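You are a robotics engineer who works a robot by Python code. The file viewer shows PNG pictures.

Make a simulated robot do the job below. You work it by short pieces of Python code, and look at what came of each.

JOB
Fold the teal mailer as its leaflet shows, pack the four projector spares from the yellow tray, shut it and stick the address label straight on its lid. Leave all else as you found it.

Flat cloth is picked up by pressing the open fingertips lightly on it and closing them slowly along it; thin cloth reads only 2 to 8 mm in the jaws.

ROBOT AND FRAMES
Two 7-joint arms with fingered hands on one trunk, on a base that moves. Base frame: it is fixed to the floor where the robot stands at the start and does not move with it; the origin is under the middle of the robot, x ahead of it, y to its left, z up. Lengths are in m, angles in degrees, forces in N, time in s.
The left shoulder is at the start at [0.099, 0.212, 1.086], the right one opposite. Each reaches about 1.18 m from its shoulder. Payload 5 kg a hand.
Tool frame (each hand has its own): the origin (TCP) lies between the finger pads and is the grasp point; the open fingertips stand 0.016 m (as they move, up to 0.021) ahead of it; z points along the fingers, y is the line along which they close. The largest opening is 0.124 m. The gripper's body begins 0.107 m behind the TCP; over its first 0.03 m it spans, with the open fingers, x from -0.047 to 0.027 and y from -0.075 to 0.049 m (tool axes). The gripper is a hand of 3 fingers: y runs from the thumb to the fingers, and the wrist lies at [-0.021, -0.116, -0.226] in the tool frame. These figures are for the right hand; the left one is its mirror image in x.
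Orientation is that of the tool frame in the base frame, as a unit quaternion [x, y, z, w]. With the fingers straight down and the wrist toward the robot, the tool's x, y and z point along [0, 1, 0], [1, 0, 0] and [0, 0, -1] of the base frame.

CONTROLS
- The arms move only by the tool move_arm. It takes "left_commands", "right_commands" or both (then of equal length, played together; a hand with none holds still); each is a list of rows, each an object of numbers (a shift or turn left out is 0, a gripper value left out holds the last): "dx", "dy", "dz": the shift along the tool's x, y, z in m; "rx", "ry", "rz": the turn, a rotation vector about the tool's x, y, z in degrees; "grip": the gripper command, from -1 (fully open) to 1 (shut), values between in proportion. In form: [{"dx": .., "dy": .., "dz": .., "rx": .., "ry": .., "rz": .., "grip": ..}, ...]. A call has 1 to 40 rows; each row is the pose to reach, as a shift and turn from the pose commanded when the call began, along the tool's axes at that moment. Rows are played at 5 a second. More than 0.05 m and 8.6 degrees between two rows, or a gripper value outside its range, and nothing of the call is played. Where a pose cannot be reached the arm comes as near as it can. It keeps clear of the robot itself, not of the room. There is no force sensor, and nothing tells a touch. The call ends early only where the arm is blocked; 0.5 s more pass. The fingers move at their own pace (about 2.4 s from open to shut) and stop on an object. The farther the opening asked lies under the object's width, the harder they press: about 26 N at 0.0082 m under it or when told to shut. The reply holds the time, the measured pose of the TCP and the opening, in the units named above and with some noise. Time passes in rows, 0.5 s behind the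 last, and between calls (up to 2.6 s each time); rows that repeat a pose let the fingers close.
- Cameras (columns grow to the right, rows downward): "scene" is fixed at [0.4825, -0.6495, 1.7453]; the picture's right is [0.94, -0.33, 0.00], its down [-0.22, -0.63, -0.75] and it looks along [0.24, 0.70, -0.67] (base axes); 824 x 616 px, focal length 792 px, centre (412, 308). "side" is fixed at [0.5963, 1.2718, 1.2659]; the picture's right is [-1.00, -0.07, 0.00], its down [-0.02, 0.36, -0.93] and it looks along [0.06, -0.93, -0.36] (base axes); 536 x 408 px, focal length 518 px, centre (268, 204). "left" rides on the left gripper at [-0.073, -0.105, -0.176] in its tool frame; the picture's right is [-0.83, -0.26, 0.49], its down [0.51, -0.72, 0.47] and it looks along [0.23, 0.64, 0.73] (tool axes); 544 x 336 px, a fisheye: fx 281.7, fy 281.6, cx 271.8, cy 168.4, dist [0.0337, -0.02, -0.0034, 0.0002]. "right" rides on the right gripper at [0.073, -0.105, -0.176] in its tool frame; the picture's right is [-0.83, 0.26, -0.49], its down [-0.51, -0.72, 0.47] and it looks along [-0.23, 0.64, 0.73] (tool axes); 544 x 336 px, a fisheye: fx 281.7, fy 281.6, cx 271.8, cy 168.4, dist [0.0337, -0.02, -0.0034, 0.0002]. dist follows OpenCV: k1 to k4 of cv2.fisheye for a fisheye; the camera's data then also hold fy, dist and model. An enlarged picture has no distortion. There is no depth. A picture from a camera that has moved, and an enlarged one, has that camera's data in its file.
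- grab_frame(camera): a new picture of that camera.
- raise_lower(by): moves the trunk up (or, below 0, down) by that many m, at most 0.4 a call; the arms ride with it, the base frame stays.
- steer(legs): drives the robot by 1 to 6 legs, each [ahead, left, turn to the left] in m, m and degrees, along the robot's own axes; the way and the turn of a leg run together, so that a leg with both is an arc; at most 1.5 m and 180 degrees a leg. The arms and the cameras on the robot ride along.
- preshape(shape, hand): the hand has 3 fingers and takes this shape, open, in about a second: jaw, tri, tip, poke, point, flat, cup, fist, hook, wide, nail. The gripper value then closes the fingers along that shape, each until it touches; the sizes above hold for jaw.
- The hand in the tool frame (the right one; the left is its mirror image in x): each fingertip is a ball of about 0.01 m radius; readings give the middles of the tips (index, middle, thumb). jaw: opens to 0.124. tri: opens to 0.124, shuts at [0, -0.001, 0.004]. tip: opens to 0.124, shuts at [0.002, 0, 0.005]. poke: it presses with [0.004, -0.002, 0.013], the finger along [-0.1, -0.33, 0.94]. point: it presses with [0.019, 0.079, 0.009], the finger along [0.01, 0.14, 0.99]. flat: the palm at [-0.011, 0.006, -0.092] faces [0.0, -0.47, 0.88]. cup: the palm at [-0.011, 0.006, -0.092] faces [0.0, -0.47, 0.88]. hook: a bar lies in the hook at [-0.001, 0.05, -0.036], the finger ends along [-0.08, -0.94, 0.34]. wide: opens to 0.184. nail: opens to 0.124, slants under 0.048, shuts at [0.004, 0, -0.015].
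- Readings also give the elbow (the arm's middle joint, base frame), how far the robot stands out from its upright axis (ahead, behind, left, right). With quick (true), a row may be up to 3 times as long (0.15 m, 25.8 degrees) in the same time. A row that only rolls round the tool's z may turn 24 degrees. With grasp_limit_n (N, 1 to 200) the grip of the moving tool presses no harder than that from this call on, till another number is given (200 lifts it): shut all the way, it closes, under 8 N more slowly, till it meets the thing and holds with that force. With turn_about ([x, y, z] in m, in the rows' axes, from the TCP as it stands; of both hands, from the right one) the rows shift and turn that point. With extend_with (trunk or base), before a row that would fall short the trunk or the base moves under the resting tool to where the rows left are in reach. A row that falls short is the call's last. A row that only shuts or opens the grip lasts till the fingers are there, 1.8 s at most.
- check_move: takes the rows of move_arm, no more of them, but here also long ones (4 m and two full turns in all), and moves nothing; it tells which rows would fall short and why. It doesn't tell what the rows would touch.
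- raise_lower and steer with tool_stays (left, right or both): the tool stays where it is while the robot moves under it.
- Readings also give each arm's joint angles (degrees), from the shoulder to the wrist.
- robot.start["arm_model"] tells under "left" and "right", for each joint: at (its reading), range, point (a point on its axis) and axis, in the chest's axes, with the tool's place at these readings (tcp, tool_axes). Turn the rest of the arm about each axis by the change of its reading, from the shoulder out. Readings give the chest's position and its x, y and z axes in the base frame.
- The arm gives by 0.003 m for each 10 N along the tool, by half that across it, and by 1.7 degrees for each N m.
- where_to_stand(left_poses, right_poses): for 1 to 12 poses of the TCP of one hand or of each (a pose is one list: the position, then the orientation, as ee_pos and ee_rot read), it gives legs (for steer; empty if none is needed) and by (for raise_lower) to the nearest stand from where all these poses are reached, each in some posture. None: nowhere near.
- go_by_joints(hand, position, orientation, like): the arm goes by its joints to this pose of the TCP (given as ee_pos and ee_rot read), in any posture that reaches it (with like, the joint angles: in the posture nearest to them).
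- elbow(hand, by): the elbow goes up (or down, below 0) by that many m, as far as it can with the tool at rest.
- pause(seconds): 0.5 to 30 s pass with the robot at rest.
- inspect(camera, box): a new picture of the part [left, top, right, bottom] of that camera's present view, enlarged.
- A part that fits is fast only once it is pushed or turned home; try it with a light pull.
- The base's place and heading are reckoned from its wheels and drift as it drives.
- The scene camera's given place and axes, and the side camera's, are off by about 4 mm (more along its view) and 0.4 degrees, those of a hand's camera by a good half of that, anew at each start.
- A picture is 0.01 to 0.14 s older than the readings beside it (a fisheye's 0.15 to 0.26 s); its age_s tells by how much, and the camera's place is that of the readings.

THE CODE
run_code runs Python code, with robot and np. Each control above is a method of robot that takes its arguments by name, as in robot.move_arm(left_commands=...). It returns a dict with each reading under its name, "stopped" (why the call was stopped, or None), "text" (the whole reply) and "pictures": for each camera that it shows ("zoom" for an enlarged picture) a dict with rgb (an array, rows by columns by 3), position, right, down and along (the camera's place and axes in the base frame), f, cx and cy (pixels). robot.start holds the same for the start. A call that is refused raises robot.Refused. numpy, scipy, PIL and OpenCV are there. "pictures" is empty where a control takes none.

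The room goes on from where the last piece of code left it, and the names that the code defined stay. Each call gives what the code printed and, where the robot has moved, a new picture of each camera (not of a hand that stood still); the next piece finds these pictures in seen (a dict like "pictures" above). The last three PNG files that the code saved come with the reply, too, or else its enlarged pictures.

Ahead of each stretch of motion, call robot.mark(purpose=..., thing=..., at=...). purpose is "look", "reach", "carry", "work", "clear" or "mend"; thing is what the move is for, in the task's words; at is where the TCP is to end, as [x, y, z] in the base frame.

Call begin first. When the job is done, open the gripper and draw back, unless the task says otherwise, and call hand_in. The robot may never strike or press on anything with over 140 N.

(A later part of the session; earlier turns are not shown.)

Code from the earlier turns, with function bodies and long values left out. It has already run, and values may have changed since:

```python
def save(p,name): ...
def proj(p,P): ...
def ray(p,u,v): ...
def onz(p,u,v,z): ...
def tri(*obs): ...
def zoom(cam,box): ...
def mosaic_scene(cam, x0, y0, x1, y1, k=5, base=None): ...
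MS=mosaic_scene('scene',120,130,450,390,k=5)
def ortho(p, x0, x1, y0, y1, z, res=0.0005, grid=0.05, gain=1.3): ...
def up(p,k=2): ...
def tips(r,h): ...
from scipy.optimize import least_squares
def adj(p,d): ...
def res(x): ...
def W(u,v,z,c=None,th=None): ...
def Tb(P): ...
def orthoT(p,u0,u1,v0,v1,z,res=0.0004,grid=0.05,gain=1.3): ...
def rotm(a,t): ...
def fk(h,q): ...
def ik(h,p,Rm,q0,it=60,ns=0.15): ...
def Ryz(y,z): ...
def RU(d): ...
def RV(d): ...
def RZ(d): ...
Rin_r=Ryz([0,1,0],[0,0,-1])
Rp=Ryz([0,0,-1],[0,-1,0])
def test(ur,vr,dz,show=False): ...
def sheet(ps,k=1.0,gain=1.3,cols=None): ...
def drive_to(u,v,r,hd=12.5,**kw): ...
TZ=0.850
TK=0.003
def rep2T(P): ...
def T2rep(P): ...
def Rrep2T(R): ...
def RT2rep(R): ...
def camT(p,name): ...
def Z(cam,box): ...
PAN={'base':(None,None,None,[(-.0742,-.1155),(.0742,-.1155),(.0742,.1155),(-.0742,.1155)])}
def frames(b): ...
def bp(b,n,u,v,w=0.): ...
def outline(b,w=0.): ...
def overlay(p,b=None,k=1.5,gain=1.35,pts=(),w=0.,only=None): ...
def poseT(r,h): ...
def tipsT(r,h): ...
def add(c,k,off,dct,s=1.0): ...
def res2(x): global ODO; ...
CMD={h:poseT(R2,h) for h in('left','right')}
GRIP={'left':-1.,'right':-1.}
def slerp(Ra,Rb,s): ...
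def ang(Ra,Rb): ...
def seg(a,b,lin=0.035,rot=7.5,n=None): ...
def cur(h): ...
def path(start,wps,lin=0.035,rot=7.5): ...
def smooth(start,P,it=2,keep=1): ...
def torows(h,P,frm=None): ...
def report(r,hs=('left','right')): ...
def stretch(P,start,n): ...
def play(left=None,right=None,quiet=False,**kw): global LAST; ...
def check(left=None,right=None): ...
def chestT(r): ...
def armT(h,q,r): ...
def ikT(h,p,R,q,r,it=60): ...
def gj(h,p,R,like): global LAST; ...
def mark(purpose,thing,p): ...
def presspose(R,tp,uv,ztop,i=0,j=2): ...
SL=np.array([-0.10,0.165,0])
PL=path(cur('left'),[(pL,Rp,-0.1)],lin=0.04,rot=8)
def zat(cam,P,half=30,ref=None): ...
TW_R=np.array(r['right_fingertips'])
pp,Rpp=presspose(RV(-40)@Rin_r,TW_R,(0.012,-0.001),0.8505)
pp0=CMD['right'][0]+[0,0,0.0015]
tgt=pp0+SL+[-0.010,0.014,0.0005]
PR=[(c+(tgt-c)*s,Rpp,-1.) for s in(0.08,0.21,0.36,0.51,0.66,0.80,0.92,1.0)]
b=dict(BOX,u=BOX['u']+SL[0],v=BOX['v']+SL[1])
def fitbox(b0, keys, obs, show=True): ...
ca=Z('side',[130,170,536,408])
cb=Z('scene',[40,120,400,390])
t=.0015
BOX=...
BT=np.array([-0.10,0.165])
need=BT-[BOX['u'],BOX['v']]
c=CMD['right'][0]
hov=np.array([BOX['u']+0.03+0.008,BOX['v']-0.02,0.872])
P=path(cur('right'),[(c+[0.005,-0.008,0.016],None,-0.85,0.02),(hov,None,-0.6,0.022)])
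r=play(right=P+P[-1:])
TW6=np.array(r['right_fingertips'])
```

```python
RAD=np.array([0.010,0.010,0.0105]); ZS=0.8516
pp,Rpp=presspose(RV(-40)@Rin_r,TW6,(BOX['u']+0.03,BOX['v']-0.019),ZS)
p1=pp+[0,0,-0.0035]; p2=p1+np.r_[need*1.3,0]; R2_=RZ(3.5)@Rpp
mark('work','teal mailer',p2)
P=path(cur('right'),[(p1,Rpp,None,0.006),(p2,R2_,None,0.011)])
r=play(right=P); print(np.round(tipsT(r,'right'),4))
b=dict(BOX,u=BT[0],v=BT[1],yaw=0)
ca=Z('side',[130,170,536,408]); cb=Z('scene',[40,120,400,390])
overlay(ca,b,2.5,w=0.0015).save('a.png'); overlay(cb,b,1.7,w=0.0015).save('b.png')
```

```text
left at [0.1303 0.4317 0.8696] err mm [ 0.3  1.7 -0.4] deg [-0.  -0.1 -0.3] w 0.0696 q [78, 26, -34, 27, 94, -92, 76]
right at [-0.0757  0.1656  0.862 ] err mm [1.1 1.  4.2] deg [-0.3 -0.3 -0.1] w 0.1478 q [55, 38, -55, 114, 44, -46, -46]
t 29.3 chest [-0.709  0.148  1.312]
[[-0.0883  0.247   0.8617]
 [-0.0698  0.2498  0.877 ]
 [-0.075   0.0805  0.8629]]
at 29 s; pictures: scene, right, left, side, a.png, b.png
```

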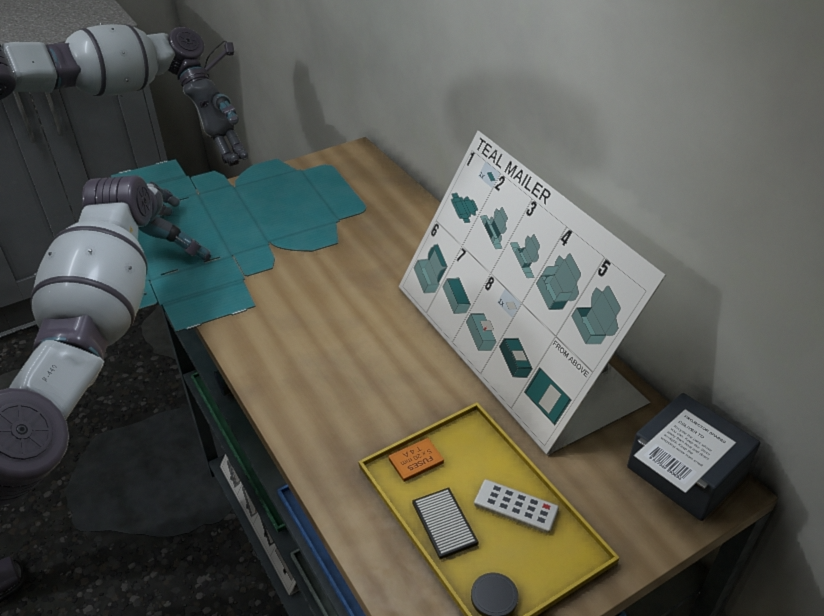

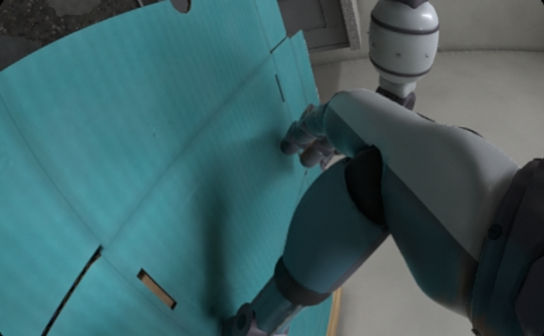

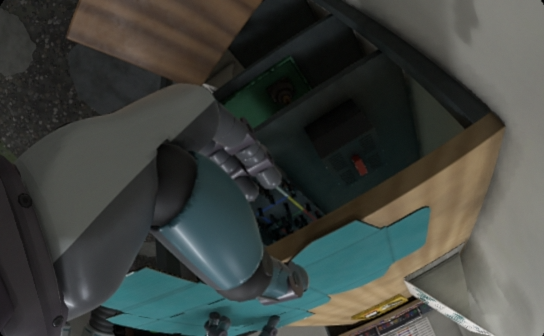

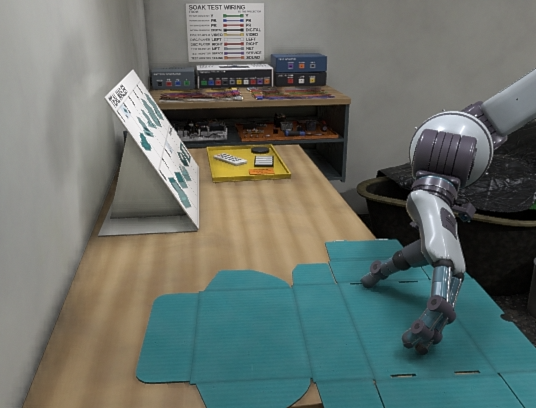

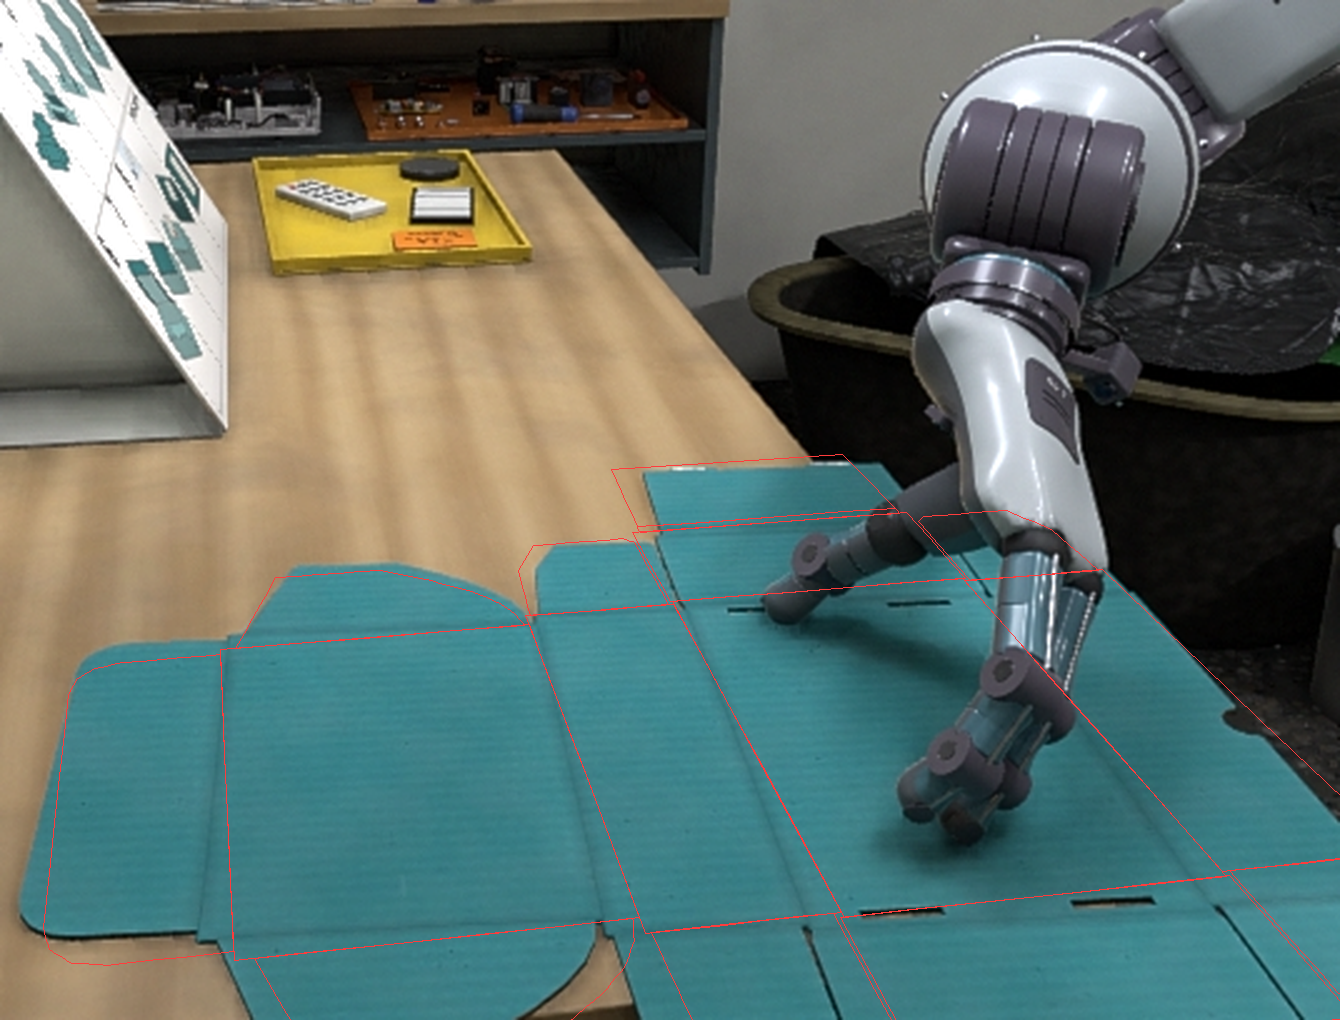

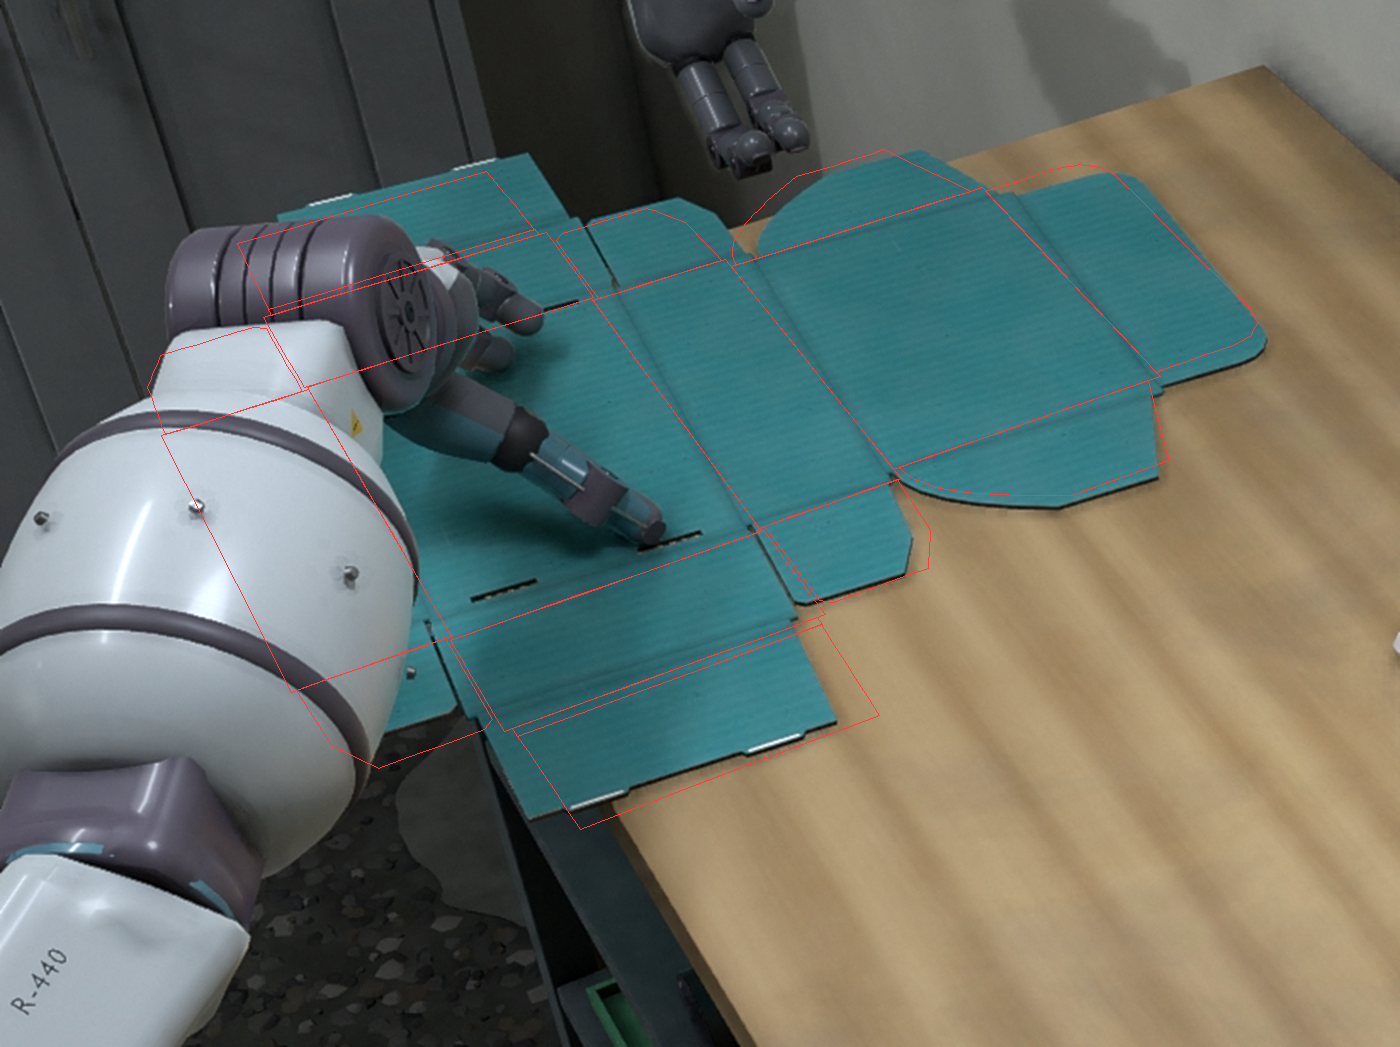

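```python
BOX=fitbox(BOX,['u','v','yaw'],[(cb,1.7,'Ir',(.0682,-.2662,t),(837,720)),(cb,1.7,'Dr',(.263,-.169,t),(1158,476)),(cb,1.7,'Dl',(.263,.169,t),(922,150)),(cb,1.7,'Il',(.0682,.2662,t),(528,153)),
 (ca,2.5,'lid',(.292,.1045,t),(199,940)),(ca,2.5,'Ir',(.0682,-.2662,t),(643,472))])
SHAPE={'left':'jaw','right':'wide'}
def opening(h,g): return (0.184 if SHAPE[h]=='wide' else 0.124)*(1-g)/2
def gripfor(h,o): return 1-2*o/(0.184 if SHAPE[h]=='wide' else 0.124)
def tipsM(h,g):
    o=opening(h,g); s=1 if h=='right' else -1
    dz=np.interp(o,[0,0.124,0.147,0.184],[0.005,0.0045,-0.0024,-0.0185]); dzt=np.interp(o,[0,0.124,0.147,0.184],[0.004,0.002,-0.0055,-0.0196])
    return np.array([[s*0.0085,o/2+0.009,dz],[-s*0.016,o/2+0.009,dz],[0,-o/2-0.010,dzt]])
def handspheres(h,p,R,g,tp=None):
    tp=tipsM(h,g) if tp is None else np.array(tp); s=1 if h=='right' else -1; S=[]
    def cap(a,b,r0,r1,n,name):
        for t_ in np.linspace(0,1,n): S.append((np.array(a)*(1-t_)+np.array(b)*t_,r0+(r1-r0)*t_,name))
    for i,(nm,m) in enumerate((('index',np.array([s*0.014,0.034,-0.100])),('middle',np.array([-s*0.014,0.040,-0.1065])))):
        d=tp[i]-m;L=np.linalg.norm(d);e=d/L;n_=np.array([0,e[2],-e[1]]);l1,l2=(0.062,0.056) if i==0 else (0.066,0.057)
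        a=min((L*L+l1*l1-l2*l2)/(2*L),l1);hh=np.sqrt(max(l1*l1-a*a,0));pip=m+e*a+n_*hh
        dip=pip+(tp[i]-pip)*0.66+n_*0.004
        S.append((tp[i],0.010,nm+'tip'));cap(dip,pip,0.0105,0.012,4,nm);cap(pip,m,0.012,0.013,5,nm)
    b=np.array([0,-0.043,-0.111]);S.append((tp[2],0.011,'thumbtip'))
    cap(tp[2]+(b-tp[2])*0.2,tp[2]+(b-tp[2])*0.6,0.0125,0.015,4,'thumb');cap(tp[2]+(b-tp[2])*0.6,b,0.016,0.022,4,'thumb')
    for xx in(0.008,-0.016): cap([s*xx,0.022,-0.113],[s*(xx-0.005),-0.055,-0.15],0.021,0.027,5,'palm')
    cap([-s*0.02,-0.07,-0.166],[-s*0.021,-0.116,-0.226],0.036,0.058,3,'wrist')
    cap([s*0.073,-0.108,-0.18],[s*0.02,-0.09,-0.19],0.018,0.008,3,'cam')
    return np.array([c for c,_,_ in S])@R.T+p,np.array([r_ for _,r_,_ in S]),[n for _,_,n in S]
def polydist(X,poly):
    poly=np.array(poly);a=poly;b=np.roll(poly,-1,0);e=b-a;w=X[:,None,:2]-a
    tt=np.clip((w*e).sum(-1)/(e*e).sum(-1),0,1);d=np.linalg.norm(w-tt[...,None]*e,axis=-1).min(1)
    cr=e[:,0]*w[...,1]-e[:,1]*w[...,0];ins=(cr>=0).all(1)|(cr<=0).all(1)
    return np.hypot(np.where(ins,0,d),X[:,2])
def boxdist(C,lo,hi):
    q=np.maximum(np.array(lo)-C,C-np.array(hi)); return np.linalg.norm(np.maximum(q,0),axis=1)+np.minimum(q.max(1),0)
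def clear(h,pose,b,other=None,lim=0.008,tp=None):
    C,Rr,N=handspheres(h,*pose,tp=tp); Fm=frames(b); out={}
    def put(n,d):
        for i in np.argsort(d):
            if d[i]>lim: break
            out.setdefault(N[i]+'-'+n,round(float(d[i])*1000))
    for n in PAN: put(n,polydist((C-Fm[n][1])@Fm[n][0],PAN[n][3])-Rr-TK/2)
    put('table',boxdist(C,[-0.151,-0.82,0.0],[0.387,0.303,0.85])-Rr)
    if other is not None:
        C2,R2r,_=handspheres('left' if h=='right' else 'right',*other)
        put('OTHER',(np.linalg.norm(C[:,None]-C2,axis=-1)-R2r).min(1)-Rr-0.015)
    return out
def Bf(P,R=None,b=None):
    b=b or BOX; Q=RZ(b['yaw']); p=Q@np.array(P,float)+[b['u'],b['v'],TZ+TK/2]
    return p if R is None else (p,Q@R)
def toB(P,b=None):
    b=b or BOX; return (np.asarray(P)-[b['u'],b['v'],TZ+TK/2])@RZ(b['yaw'])
print(toB(tipsT(r,'right')), bp(BOX,'Dl',.235,.169))
def lidpose(th,rad,vb,g,off=0.0115,thh=None):
    Q=RV(-th); c=np.array([0.0742,vb,0])+Q@[rad,0,-off]; R=RV(-(th if thh is None else thh))@Rp
    tp=tipsM('left',g); m=(tp[0]+tp[1])/2
    p,R=Bf(c-R@m,R); return (p,R,g)
g0=gripfor('left',0.05)
THS=[0,3,8,14,21,28,35,42,49,56,63,70,77,84,91,98,104,109,113,115]
PLID=[lidpose(th,np.interp(th,[14,70],[0.16,0.13]),np.interp(th,[14,56],[0.160,0.118]),g0) for th in THS]
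rp_,rR_=CMD['right']; tw=rp_+rR_@((TW6[0]+TW6[2])/2); axh=rR_@(TW6[0]-TW6[2]); axh/=np.linalg.norm(axh)
def tiltR(d,dz=0):
    Q=rotm(axh,np.radians(-d)); return (tw+Q@(rp_-tw)+[0,0,dz],Q@rR_,GRIP['right'])
for th,ps in zip(THS,PLID):
    b=dict(BOX,B=th); print(th,clear('left',ps,b,tiltR(10)),'|',{k:v for k,v in clear('right',tiltR(10),b,lim=0.02).items() if not any(s in k for s in('base','table','-S'))})
pre=lidpose(0,0.16,0.20,g0,off=0.025); und=lidpose(0,0.16,0.161,g0,off=0.02)
PA=path(cur('left'),[pre+(0.03,),und+(0.015,)]); check(left=PA+PLID)
```

```text
{'u': -0.0954, 'v': 0.1763, 'yaw': -4.6223} res mm [-0.2  0.   0.8  0.2 -0.6 -0.6  0.   0.2 -0.3 -0.2  0.3  0.1]
[[ 0.00131941  0.07105175  0.01019492]
 [ 0.01955983  0.0753089   0.02552377]
 [ 0.02800862 -0.09388027  0.01136704]] [0.15247386 0.32582515 0.8515    ]
0 {'indextip-Dl': 0, 'middletip-Dl': 0, 'indextip-table': 3, 'middletip-table': 5} | {}
3 {'middletip-Dl': 0, 'indextip-Dl': 0, 'indextip-table': 3, 'middletip-table': 5} | {}
8 {'indextip-Dl': 0, 'middletip-Dl': 0} | {}
14 {'indextip-Dl': 0, 'middletip-Dl': 0} | {}
21 {'indextip-Dl': 0, 'middletip-Dl': 0} | {}
28 {'middletip-Dl': 0, 'indextip-Dl': 0} | {}
35 {'indextip-Dl': 0, 'middletip-Dl': 0} | {}
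42 {'middletip-Dl': 0, 'indextip-Dl': 0} | {}
49 {'indextip-Dl': 0, 'middletip-Dl': 0} | {}
56 {'indextip-lid': 6, 'middletip-lid': 6, 'middletip-Dl': 0, 'indextip-Dl': 0} | {}
63 {'indextip-lid': 6, 'middletip-lid': 6, 'indextip-Dl': 0, 'middletip-Dl': 0} | {}
70 {'middletip-lid': 6, 'indextip-lid': 6, 'indextip-Dl': 0, 'middletip-Dl': 0} | {}
77 {'indextip-lid': 6, 'middletip-lid': 6, 'middletip-Dl': 0, 'indextip-Dl': 0} | {}
84 {'indextip-lid': 6, 'middletip-lid': 6, 'indextip-Dl': 0, 'middletip-Dl': 0} | {}
91 {'indextip-lid': 6, 'middletip-lid': 6, 'indextip-Dl': 0, 'middletip-Dl': 0} | {}
98 {'indextip-lid': 6, 'middletip-lid': 6, 'indextip-Dl': 0, 'middletip-Dl': 0} | {}
104 {'middletip-lid': 6, 'indextip-lid': 6, 'indextip-Dl': 0, 'middletip-Dl': 0} | {}
109 {'indextip-lid': 6, 'middletip-lid': 6, 'indextip-Dl': 0, 'middletip-Dl': 0} | {}
113 {'indextip-lid': 6, 'middletip-lid': 6, 'middletip-Dl': 0, 'indextip-Dl': 0} | {}
115 {'middletip-lid': 6, 'indextip-lid': 6, 'middletip-Dl': 0, 'indextip-Dl': 0} | {}
check 26 left hand would fall short: row 2, 3, 4, 5 (row 2: the arm is stretched; short by 0.011 m and 1.0 degrees; another posture of the arm reaches the last pose; with extend_with the robot looks for a place from which the rows are in reach)
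left fingertips at the last pose, as now bent (base frame): [[0.466, 0.765, 0.989], [0.475, 0.766, 0.968], [0.389, 0.755, 0.944]]
at 29 s; pictures: scene, side
```

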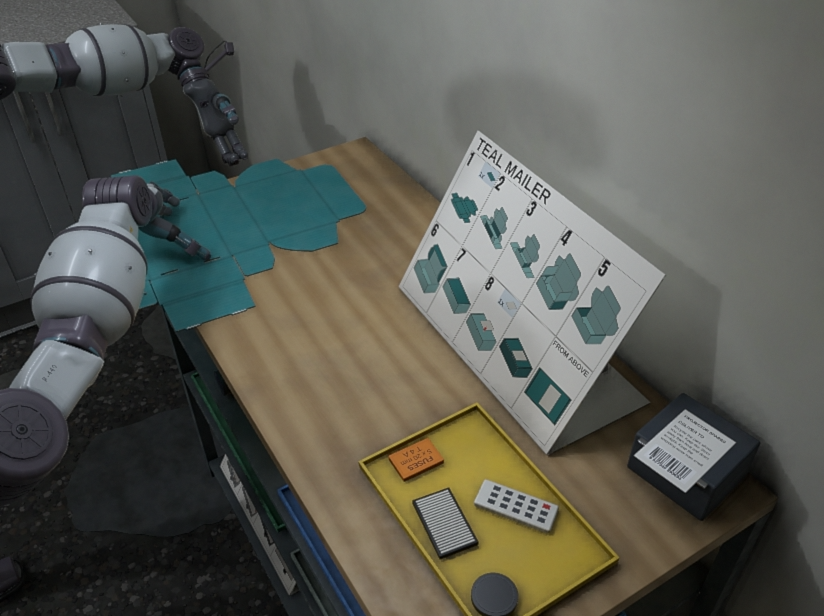

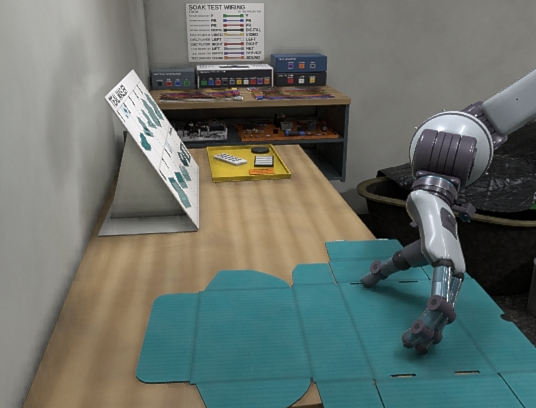

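```python
def lidpose(th,rad,vb,g,off=0.0115,thh=None):
    thh=np.interp(th,[0,55,200],[28,55,200]) if thh is None else thh
    Q=RV(-th); c=np.array([0.0742,vb,0])+Q@[rad,0,-off]; R=RV(-thh)@Rp
    tp=tipsM('left',g)@R.T; n=Q@[0,0,1]; m=(tp[0]+tp[1])/2; m=m+n*(max(tp[0]@n,tp[1]@n)-m@n)
    p,R=Bf(c-m,R); return (p,R,g)
PLID=[lidpose(th,np.interp(th,[14,70],[0.152,0.13]),np.interp(th,[16,56],[0.161,0.118]),g0) for th in THS]
pre=lidpose(0,0.152,0.20,g0,off=0.025); und=lidpose(0,0.152,0.162,g0,off=0.018)
PA=path(cur('left'),[pre+(0.03,),und+(0.015,)])
for th,ps in list(zip([0]*len(PA)+THS,PA+PLID))[:16]: print(th,clear('left',ps,dict(BOX,B=th),tiltR(10)))
txt=robot.check_move(left_commands=torows('left',PA+PLID))['text']; print(txt)
if 'every row' in txt:
    mark('reach','lid flap of the teal mailer',und[0])
    r=play(left=PA,right=path(cur('right'),[tiltR(9,0.0005)]))
    print(np.round(toB(tipsT(r,'left')),4),np.round(toB(tipsT(r,'right')),4))
    overlay(zat('left',tipsT(r,'left')[0],70),BOX,2,w=.0015,pts=tipsT(r,'left')).save('a.png')
```

```text
0 {}
0 {}
0 {}
0 {}
0 {}
0 {}
0 {'indextip-Dl': 7, 'indextip-table': 6, 'middletip-table': 7}
0 {'indextip-Dl': 0, 'indextip-table': 5, 'middletip-table': 6}
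3 {'indextip-Dl': 0, 'indextip-table': 5, 'middletip-table': 6}
8 {'indextip-Dl': 0, 'middletip-table': 6}
14 {'indextip-Dl': 0}
21 {'indextip-Dl': 0, 'middletip-Dl': 7}
28 {'indextip-Dl': 0, 'middletip-Dl': 6}
35 {'indextip-Dl': 0, 'middletip-Dl': 4}
42 {'indextip-Dl': 0, 'middletip-Dl': 3}
49 {'indextip-Dl': 0, 'middletip-Dl': 1}
every row is in reach
left fingertips at the last pose, as now bent (base frame): [[0.466, 0.765, 0.989], [0.475, 0.766, 0.968], [0.389, 0.755, 0.944]]
left at [0.132  0.3306 0.8586] err mm [ 1.1  5.2 -0.9] deg [ 0.  -0.2  0.4] w 0.0497 q [65, 25, -30, 48, 96, -72, 62]
right at [-0.0764  0.1656  0.8636] err mm [0.4 1.  4.4] deg [-0.2 -0.1 -0.2] w 0.1464 q [50, 38, -54, 116, 34, -40, -47]
t 31.2 chest [-0.709  0.151  1.313]
[[ 0.2374  0.1672 -0.02  ]
 [ 0.2172  0.1687 -0.0307]
 [ 0.198   0.1677  0.0376]] [[ 0.0004  0.0711  0.0102]
 [ 0.0165  0.0749  0.0291]
 [ 0.028  -0.0927  0.0116]]
at 31 s; pictures: scene, right, left, side, a.png
```

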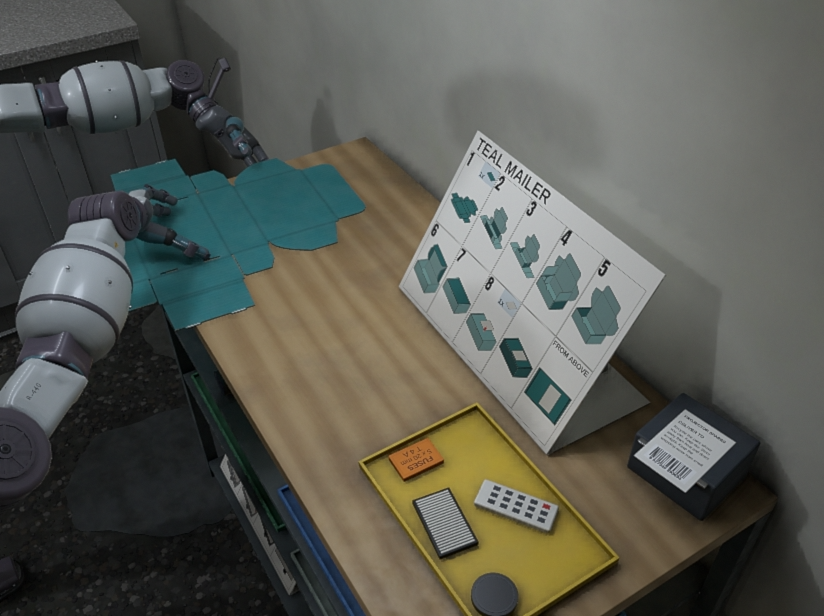

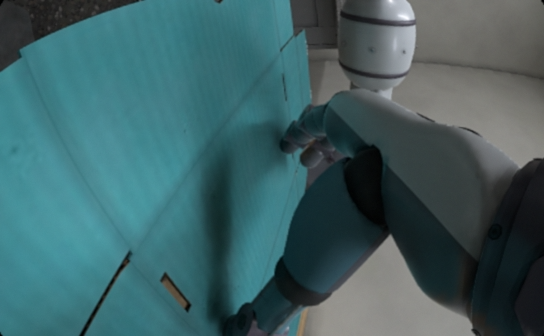

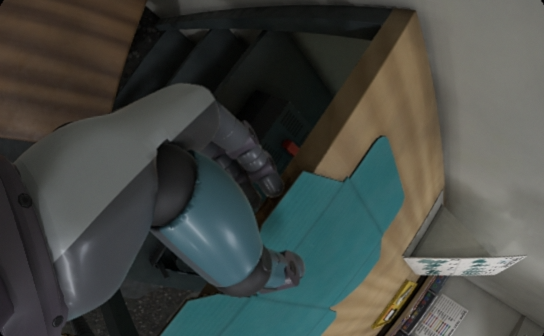

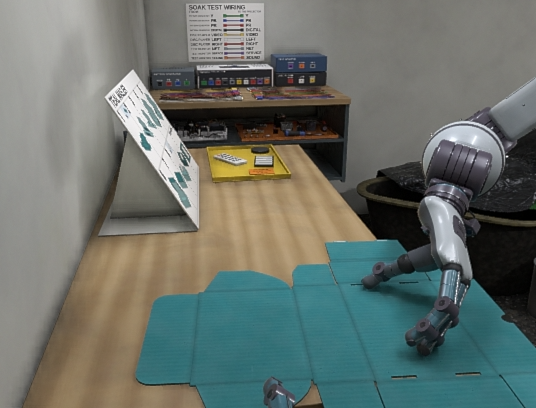

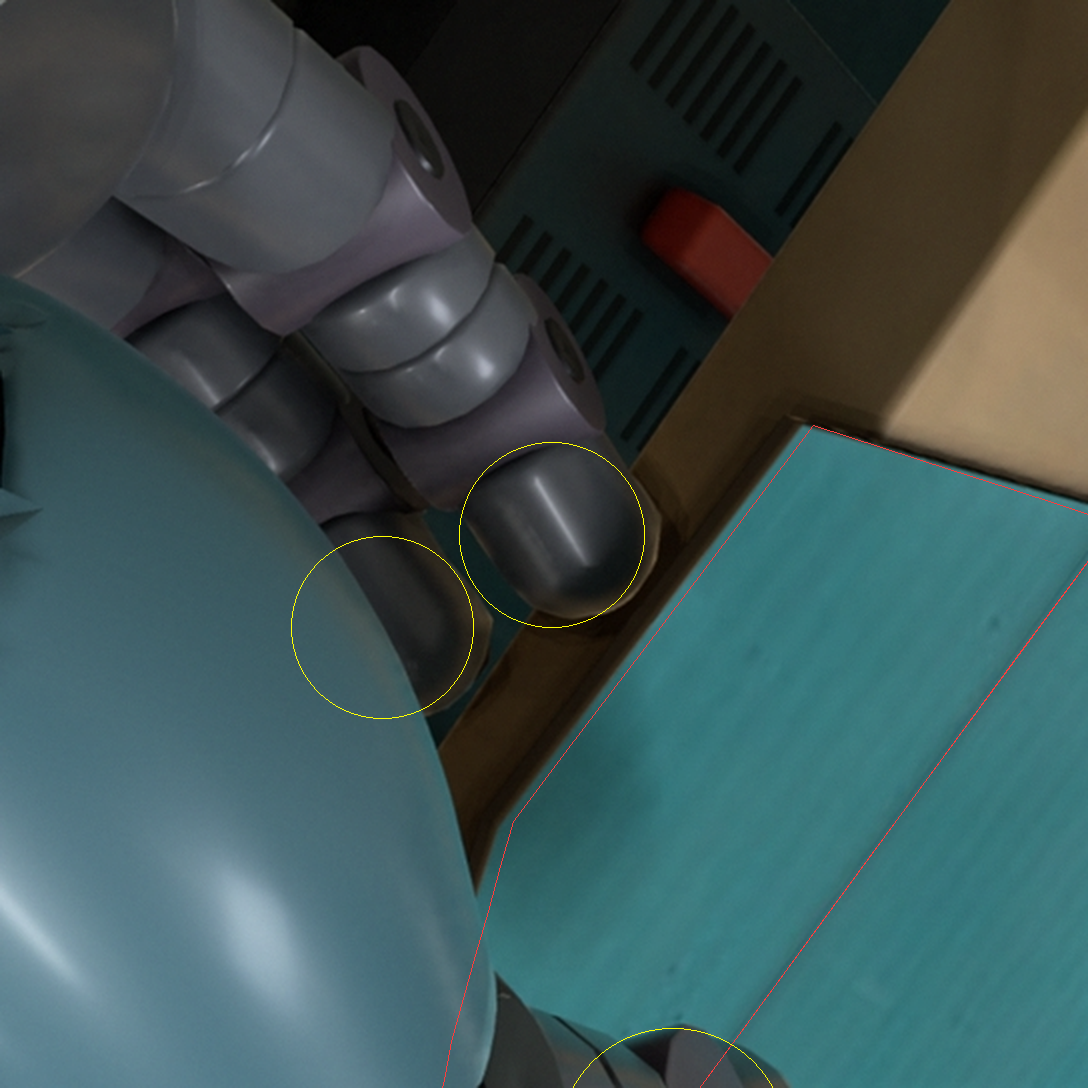

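```python
print(onz(camT(MS,'scene'),33.5,404.5,0.85),onz(camT(MS,'scene'),1228.5,34.5,0.85))
THS=[0,4,8,13,19,26,33,40]
PLID=[lidpose(th,np.interp(th,[14,70],[0.152,0.13]),np.interp(th,[0,8,13,26,56],[0.165,0.164,0.156,0.138,0.118]),g0) for th in THS]
mark('work','back wall of the teal mailer',lidpose(112,0.13,0.118,g0)[0])
r=play(left=PLID)
print(np.round(toB(tipsT(r,'left')),4))
b=dict(BOX,B=40)
ca=Z('side',[130,130,536,408]); cb=Z('scene',[80,80,400,340])
overlay(ca,b,2.2,w=0.0015).save('a.png'); overlay(cb,b,1.6,w=0.0015).save('b.png')
```

```text
[-0.15135321  0.30663037  0.85      ] [0.38856187 0.30635345 0.85      ]
left at [0.0833 0.2967 0.9601] err mm [-0.2  0.9  1.8] deg [ 0.1 -0.1  0.4] w 0.0492 q [55, 31, -25, 77, 95, -61, 62]
right at [-0.0767  0.1652  0.8636] err mm [0.1 0.6 4.4] deg [-0.2 -0.1 -0.2] w 0.1468 q [50, 38, -54, 116, 34, -40, -47]
t 33.3 chest [-0.709  0.148  1.313]
[[0.1993 0.1296 0.0908]
 [0.1833 0.1295 0.073 ]
 [0.142  0.1305 0.1334]]
at 33 s; pictures: scene, left, side, a.png, b.png
```

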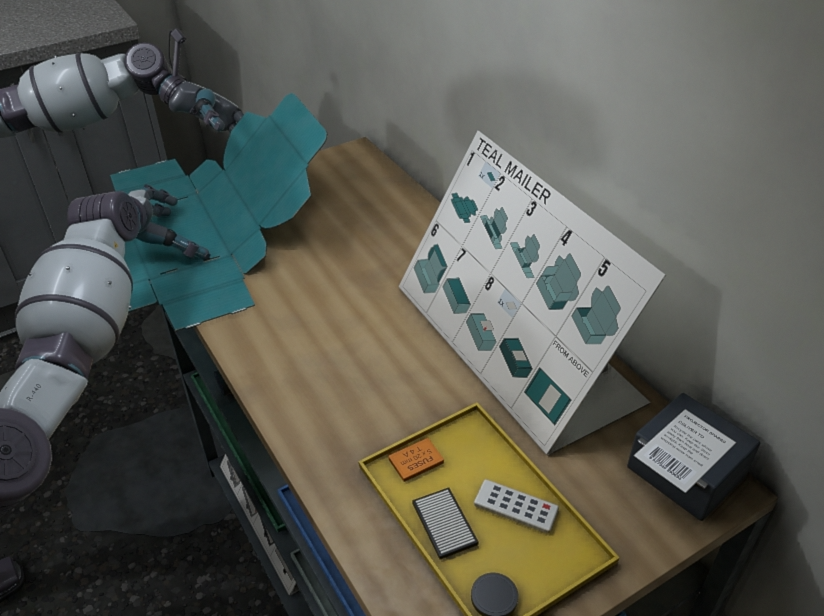

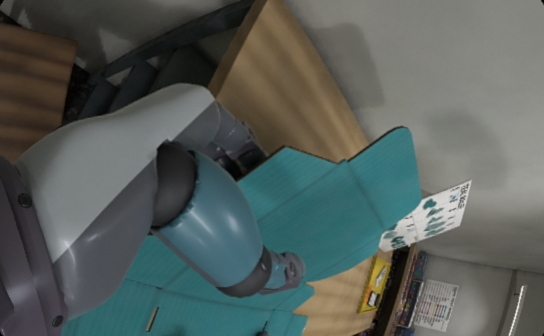

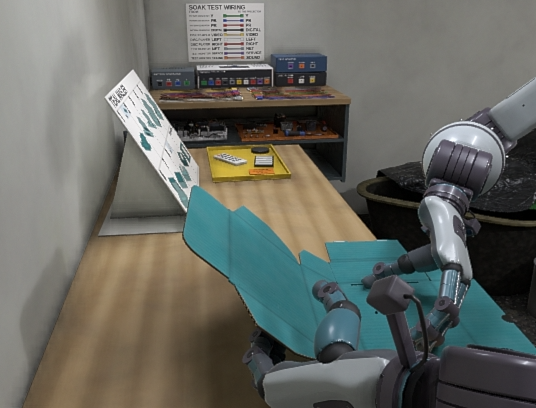

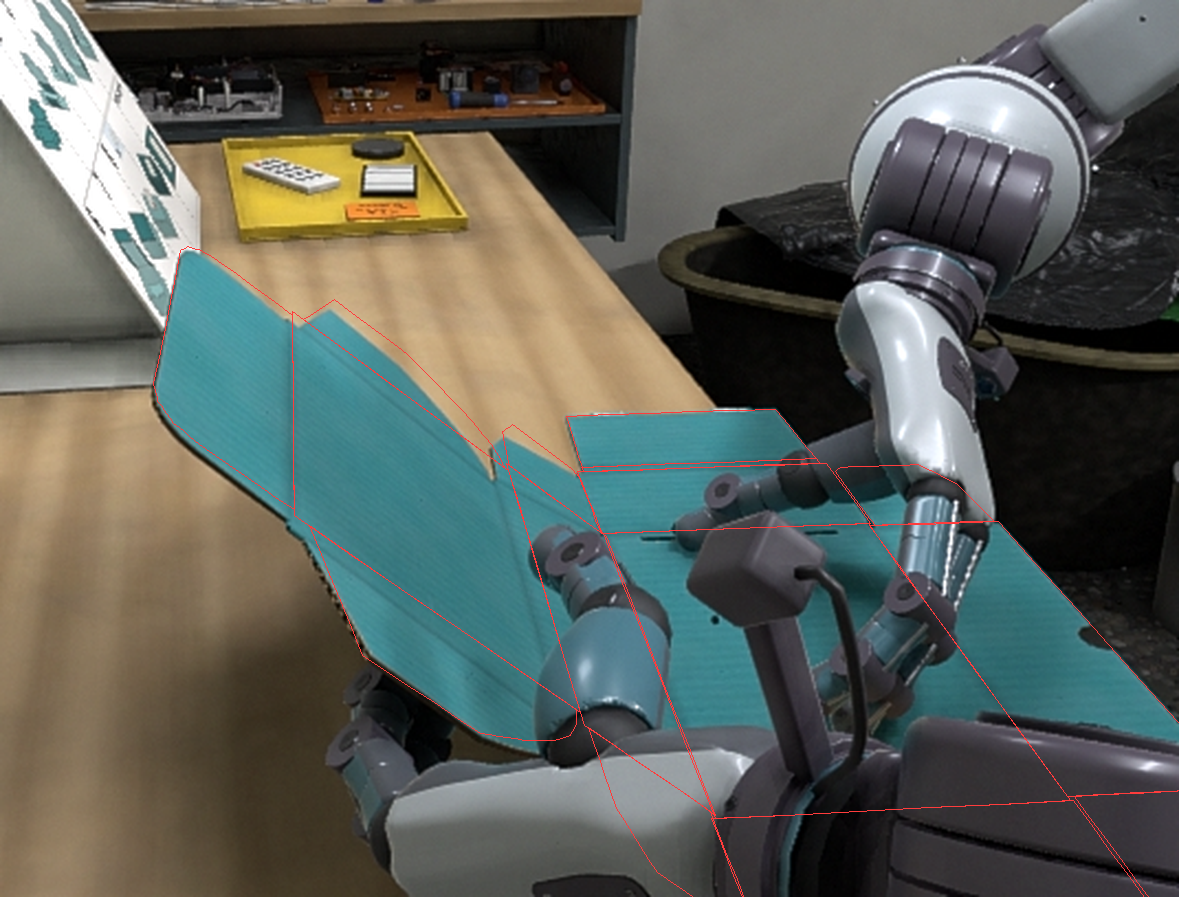

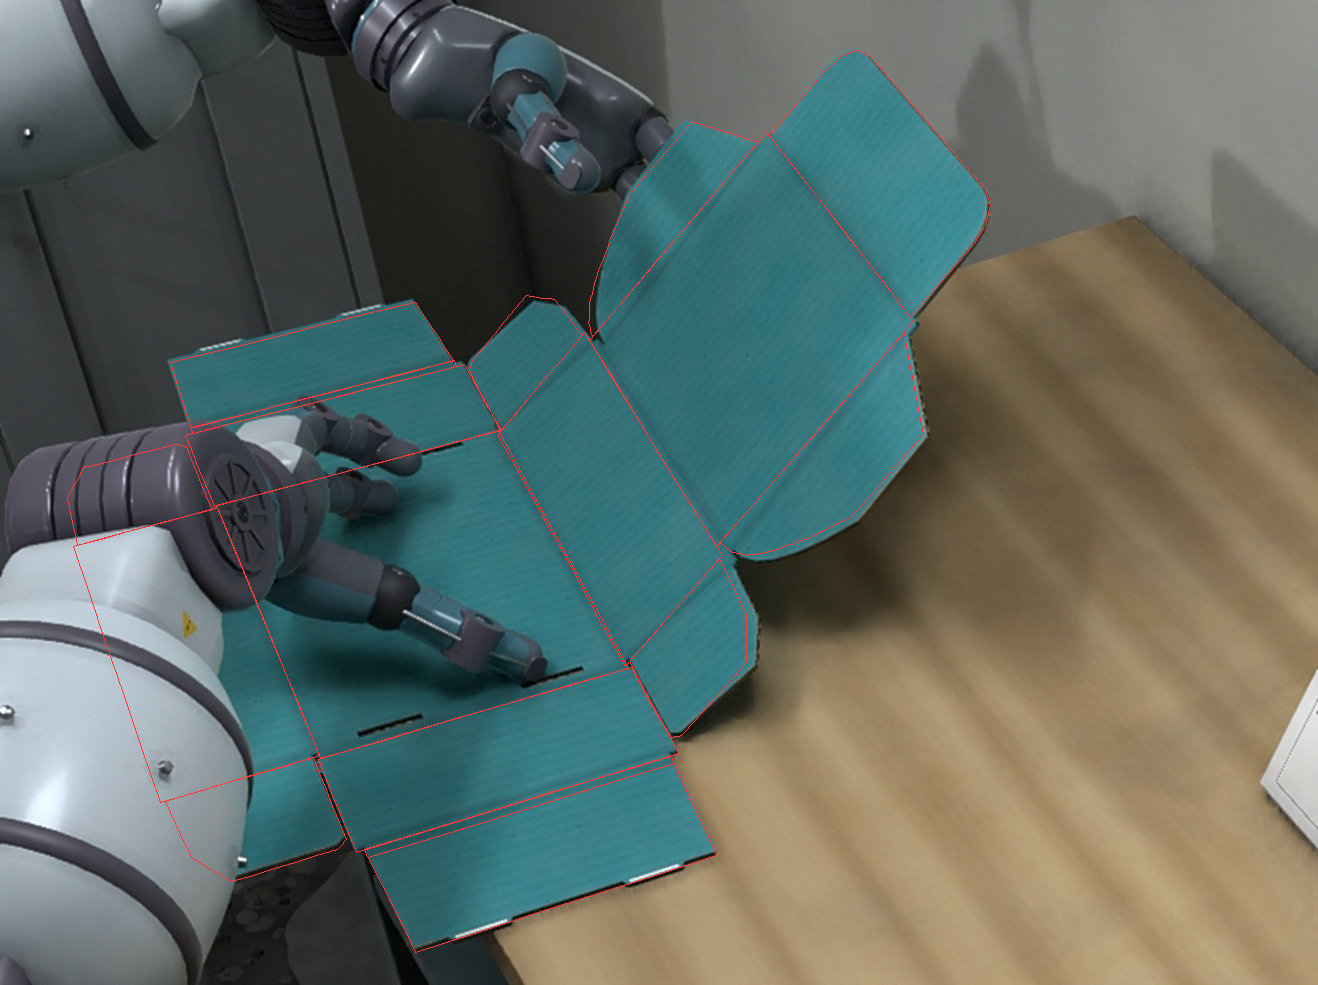

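```python
def lp(th,g=g0,**k): return lidpose(th,np.interp(th,[40,90],[0.142,0.118]),np.interp(th,[40,70],[0.128,0.112]),g,**k)
THS=[47,54,61,68,75,82,89,96,103,109,114,117,117]
P1=[lp(th) for th in THS]
print(clear('left',P1[-1],dict(BOX,B=113,lid=8),cur('right'),lim=0.015),clear('right',cur('right'),dict(BOX,B=113,lid=8),lim=0.015))
r=play(left=P1)
c1=Z('scene',[60,40,340,340]); d1=Z('side',[230,100,536,408])
g1=gripfor('left',0.10)
P2=[lidpose(th,0.118,0.112,g,thh=thh) for th,thh,g in[(111,111,g0-.1),(103,104,g0-.25),(95,97,g0-.4),(87,92,g0-.6),(79,88,g1),(73,85,g1),(70,84,g1)]]
r=play(left=P2)
c2=Z('scene',[60,40,340,340]); d2=Z('side',[230,100,536,408])
sheet([overlay(c1,dict(BOX,B=113,lid=8),1.2),overlay(d1,dict(BOX,B=113,lid=8),1.8)]).save('a.png')
sheet([overlay(c2,dict(BOX,B=90),1.2),overlay(d2,dict(BOX,B=90),1.8)]).save('b.png')
```

```text
{'middletip-lid': 0, 'indextip-lid': 1, 'wrist-Il': 12, 'middletip-Dl': -3, 'indextip-Dl': -1, 'middle-Dl': 10, 'index-Dl': 12, 'thumbtip-OTHER': 13} {'indextip-base': -5, 'thumbtip-base': -5, 'index-base': 8, 'thumb-base': 8, 'middletip-base': 13, 'thumbtip-Sr': 11, 'indextip-table': -2, 'thumbtip-table': -2, 'index-table': 11, 'thumb-table': 11}
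left at [-0.0872  0.2935  0.9493] err mm [-0.1  0.6 -0.5] deg [-0.1  0.2  0.3] w 0.0491 q [27, 15, 3, 90, 119, -62, -21]
right at [-0.0777  0.1672  0.8625] err mm [-0.9  2.5  3.3] deg [ 0.1 -0.1 -0.2] w 0.1468 q [50, 38, -54, 116, 34, -40, -47]
t 36.4 chest [-0.709  0.148  1.313]
left at [-0.0172  0.288   0.9659] err mm [-0.9  1.1 -1.4] deg [-0.2 -0.2 -0.1] w 0.1006 q [35, 28, -11, 92, 105, -50, 23]
right at [-0.0776  0.1671  0.8625] err mm [-0.8  2.5  3.3] deg [-0.2 -0.1 -0.3] w 0.1467 q [50, 38, -54, 116, 34, -40, -46]
t 38.3 chest [-0.709  0.148  1.312]
at 38 s; pictures: scene, left, side, a.png, b.png
```

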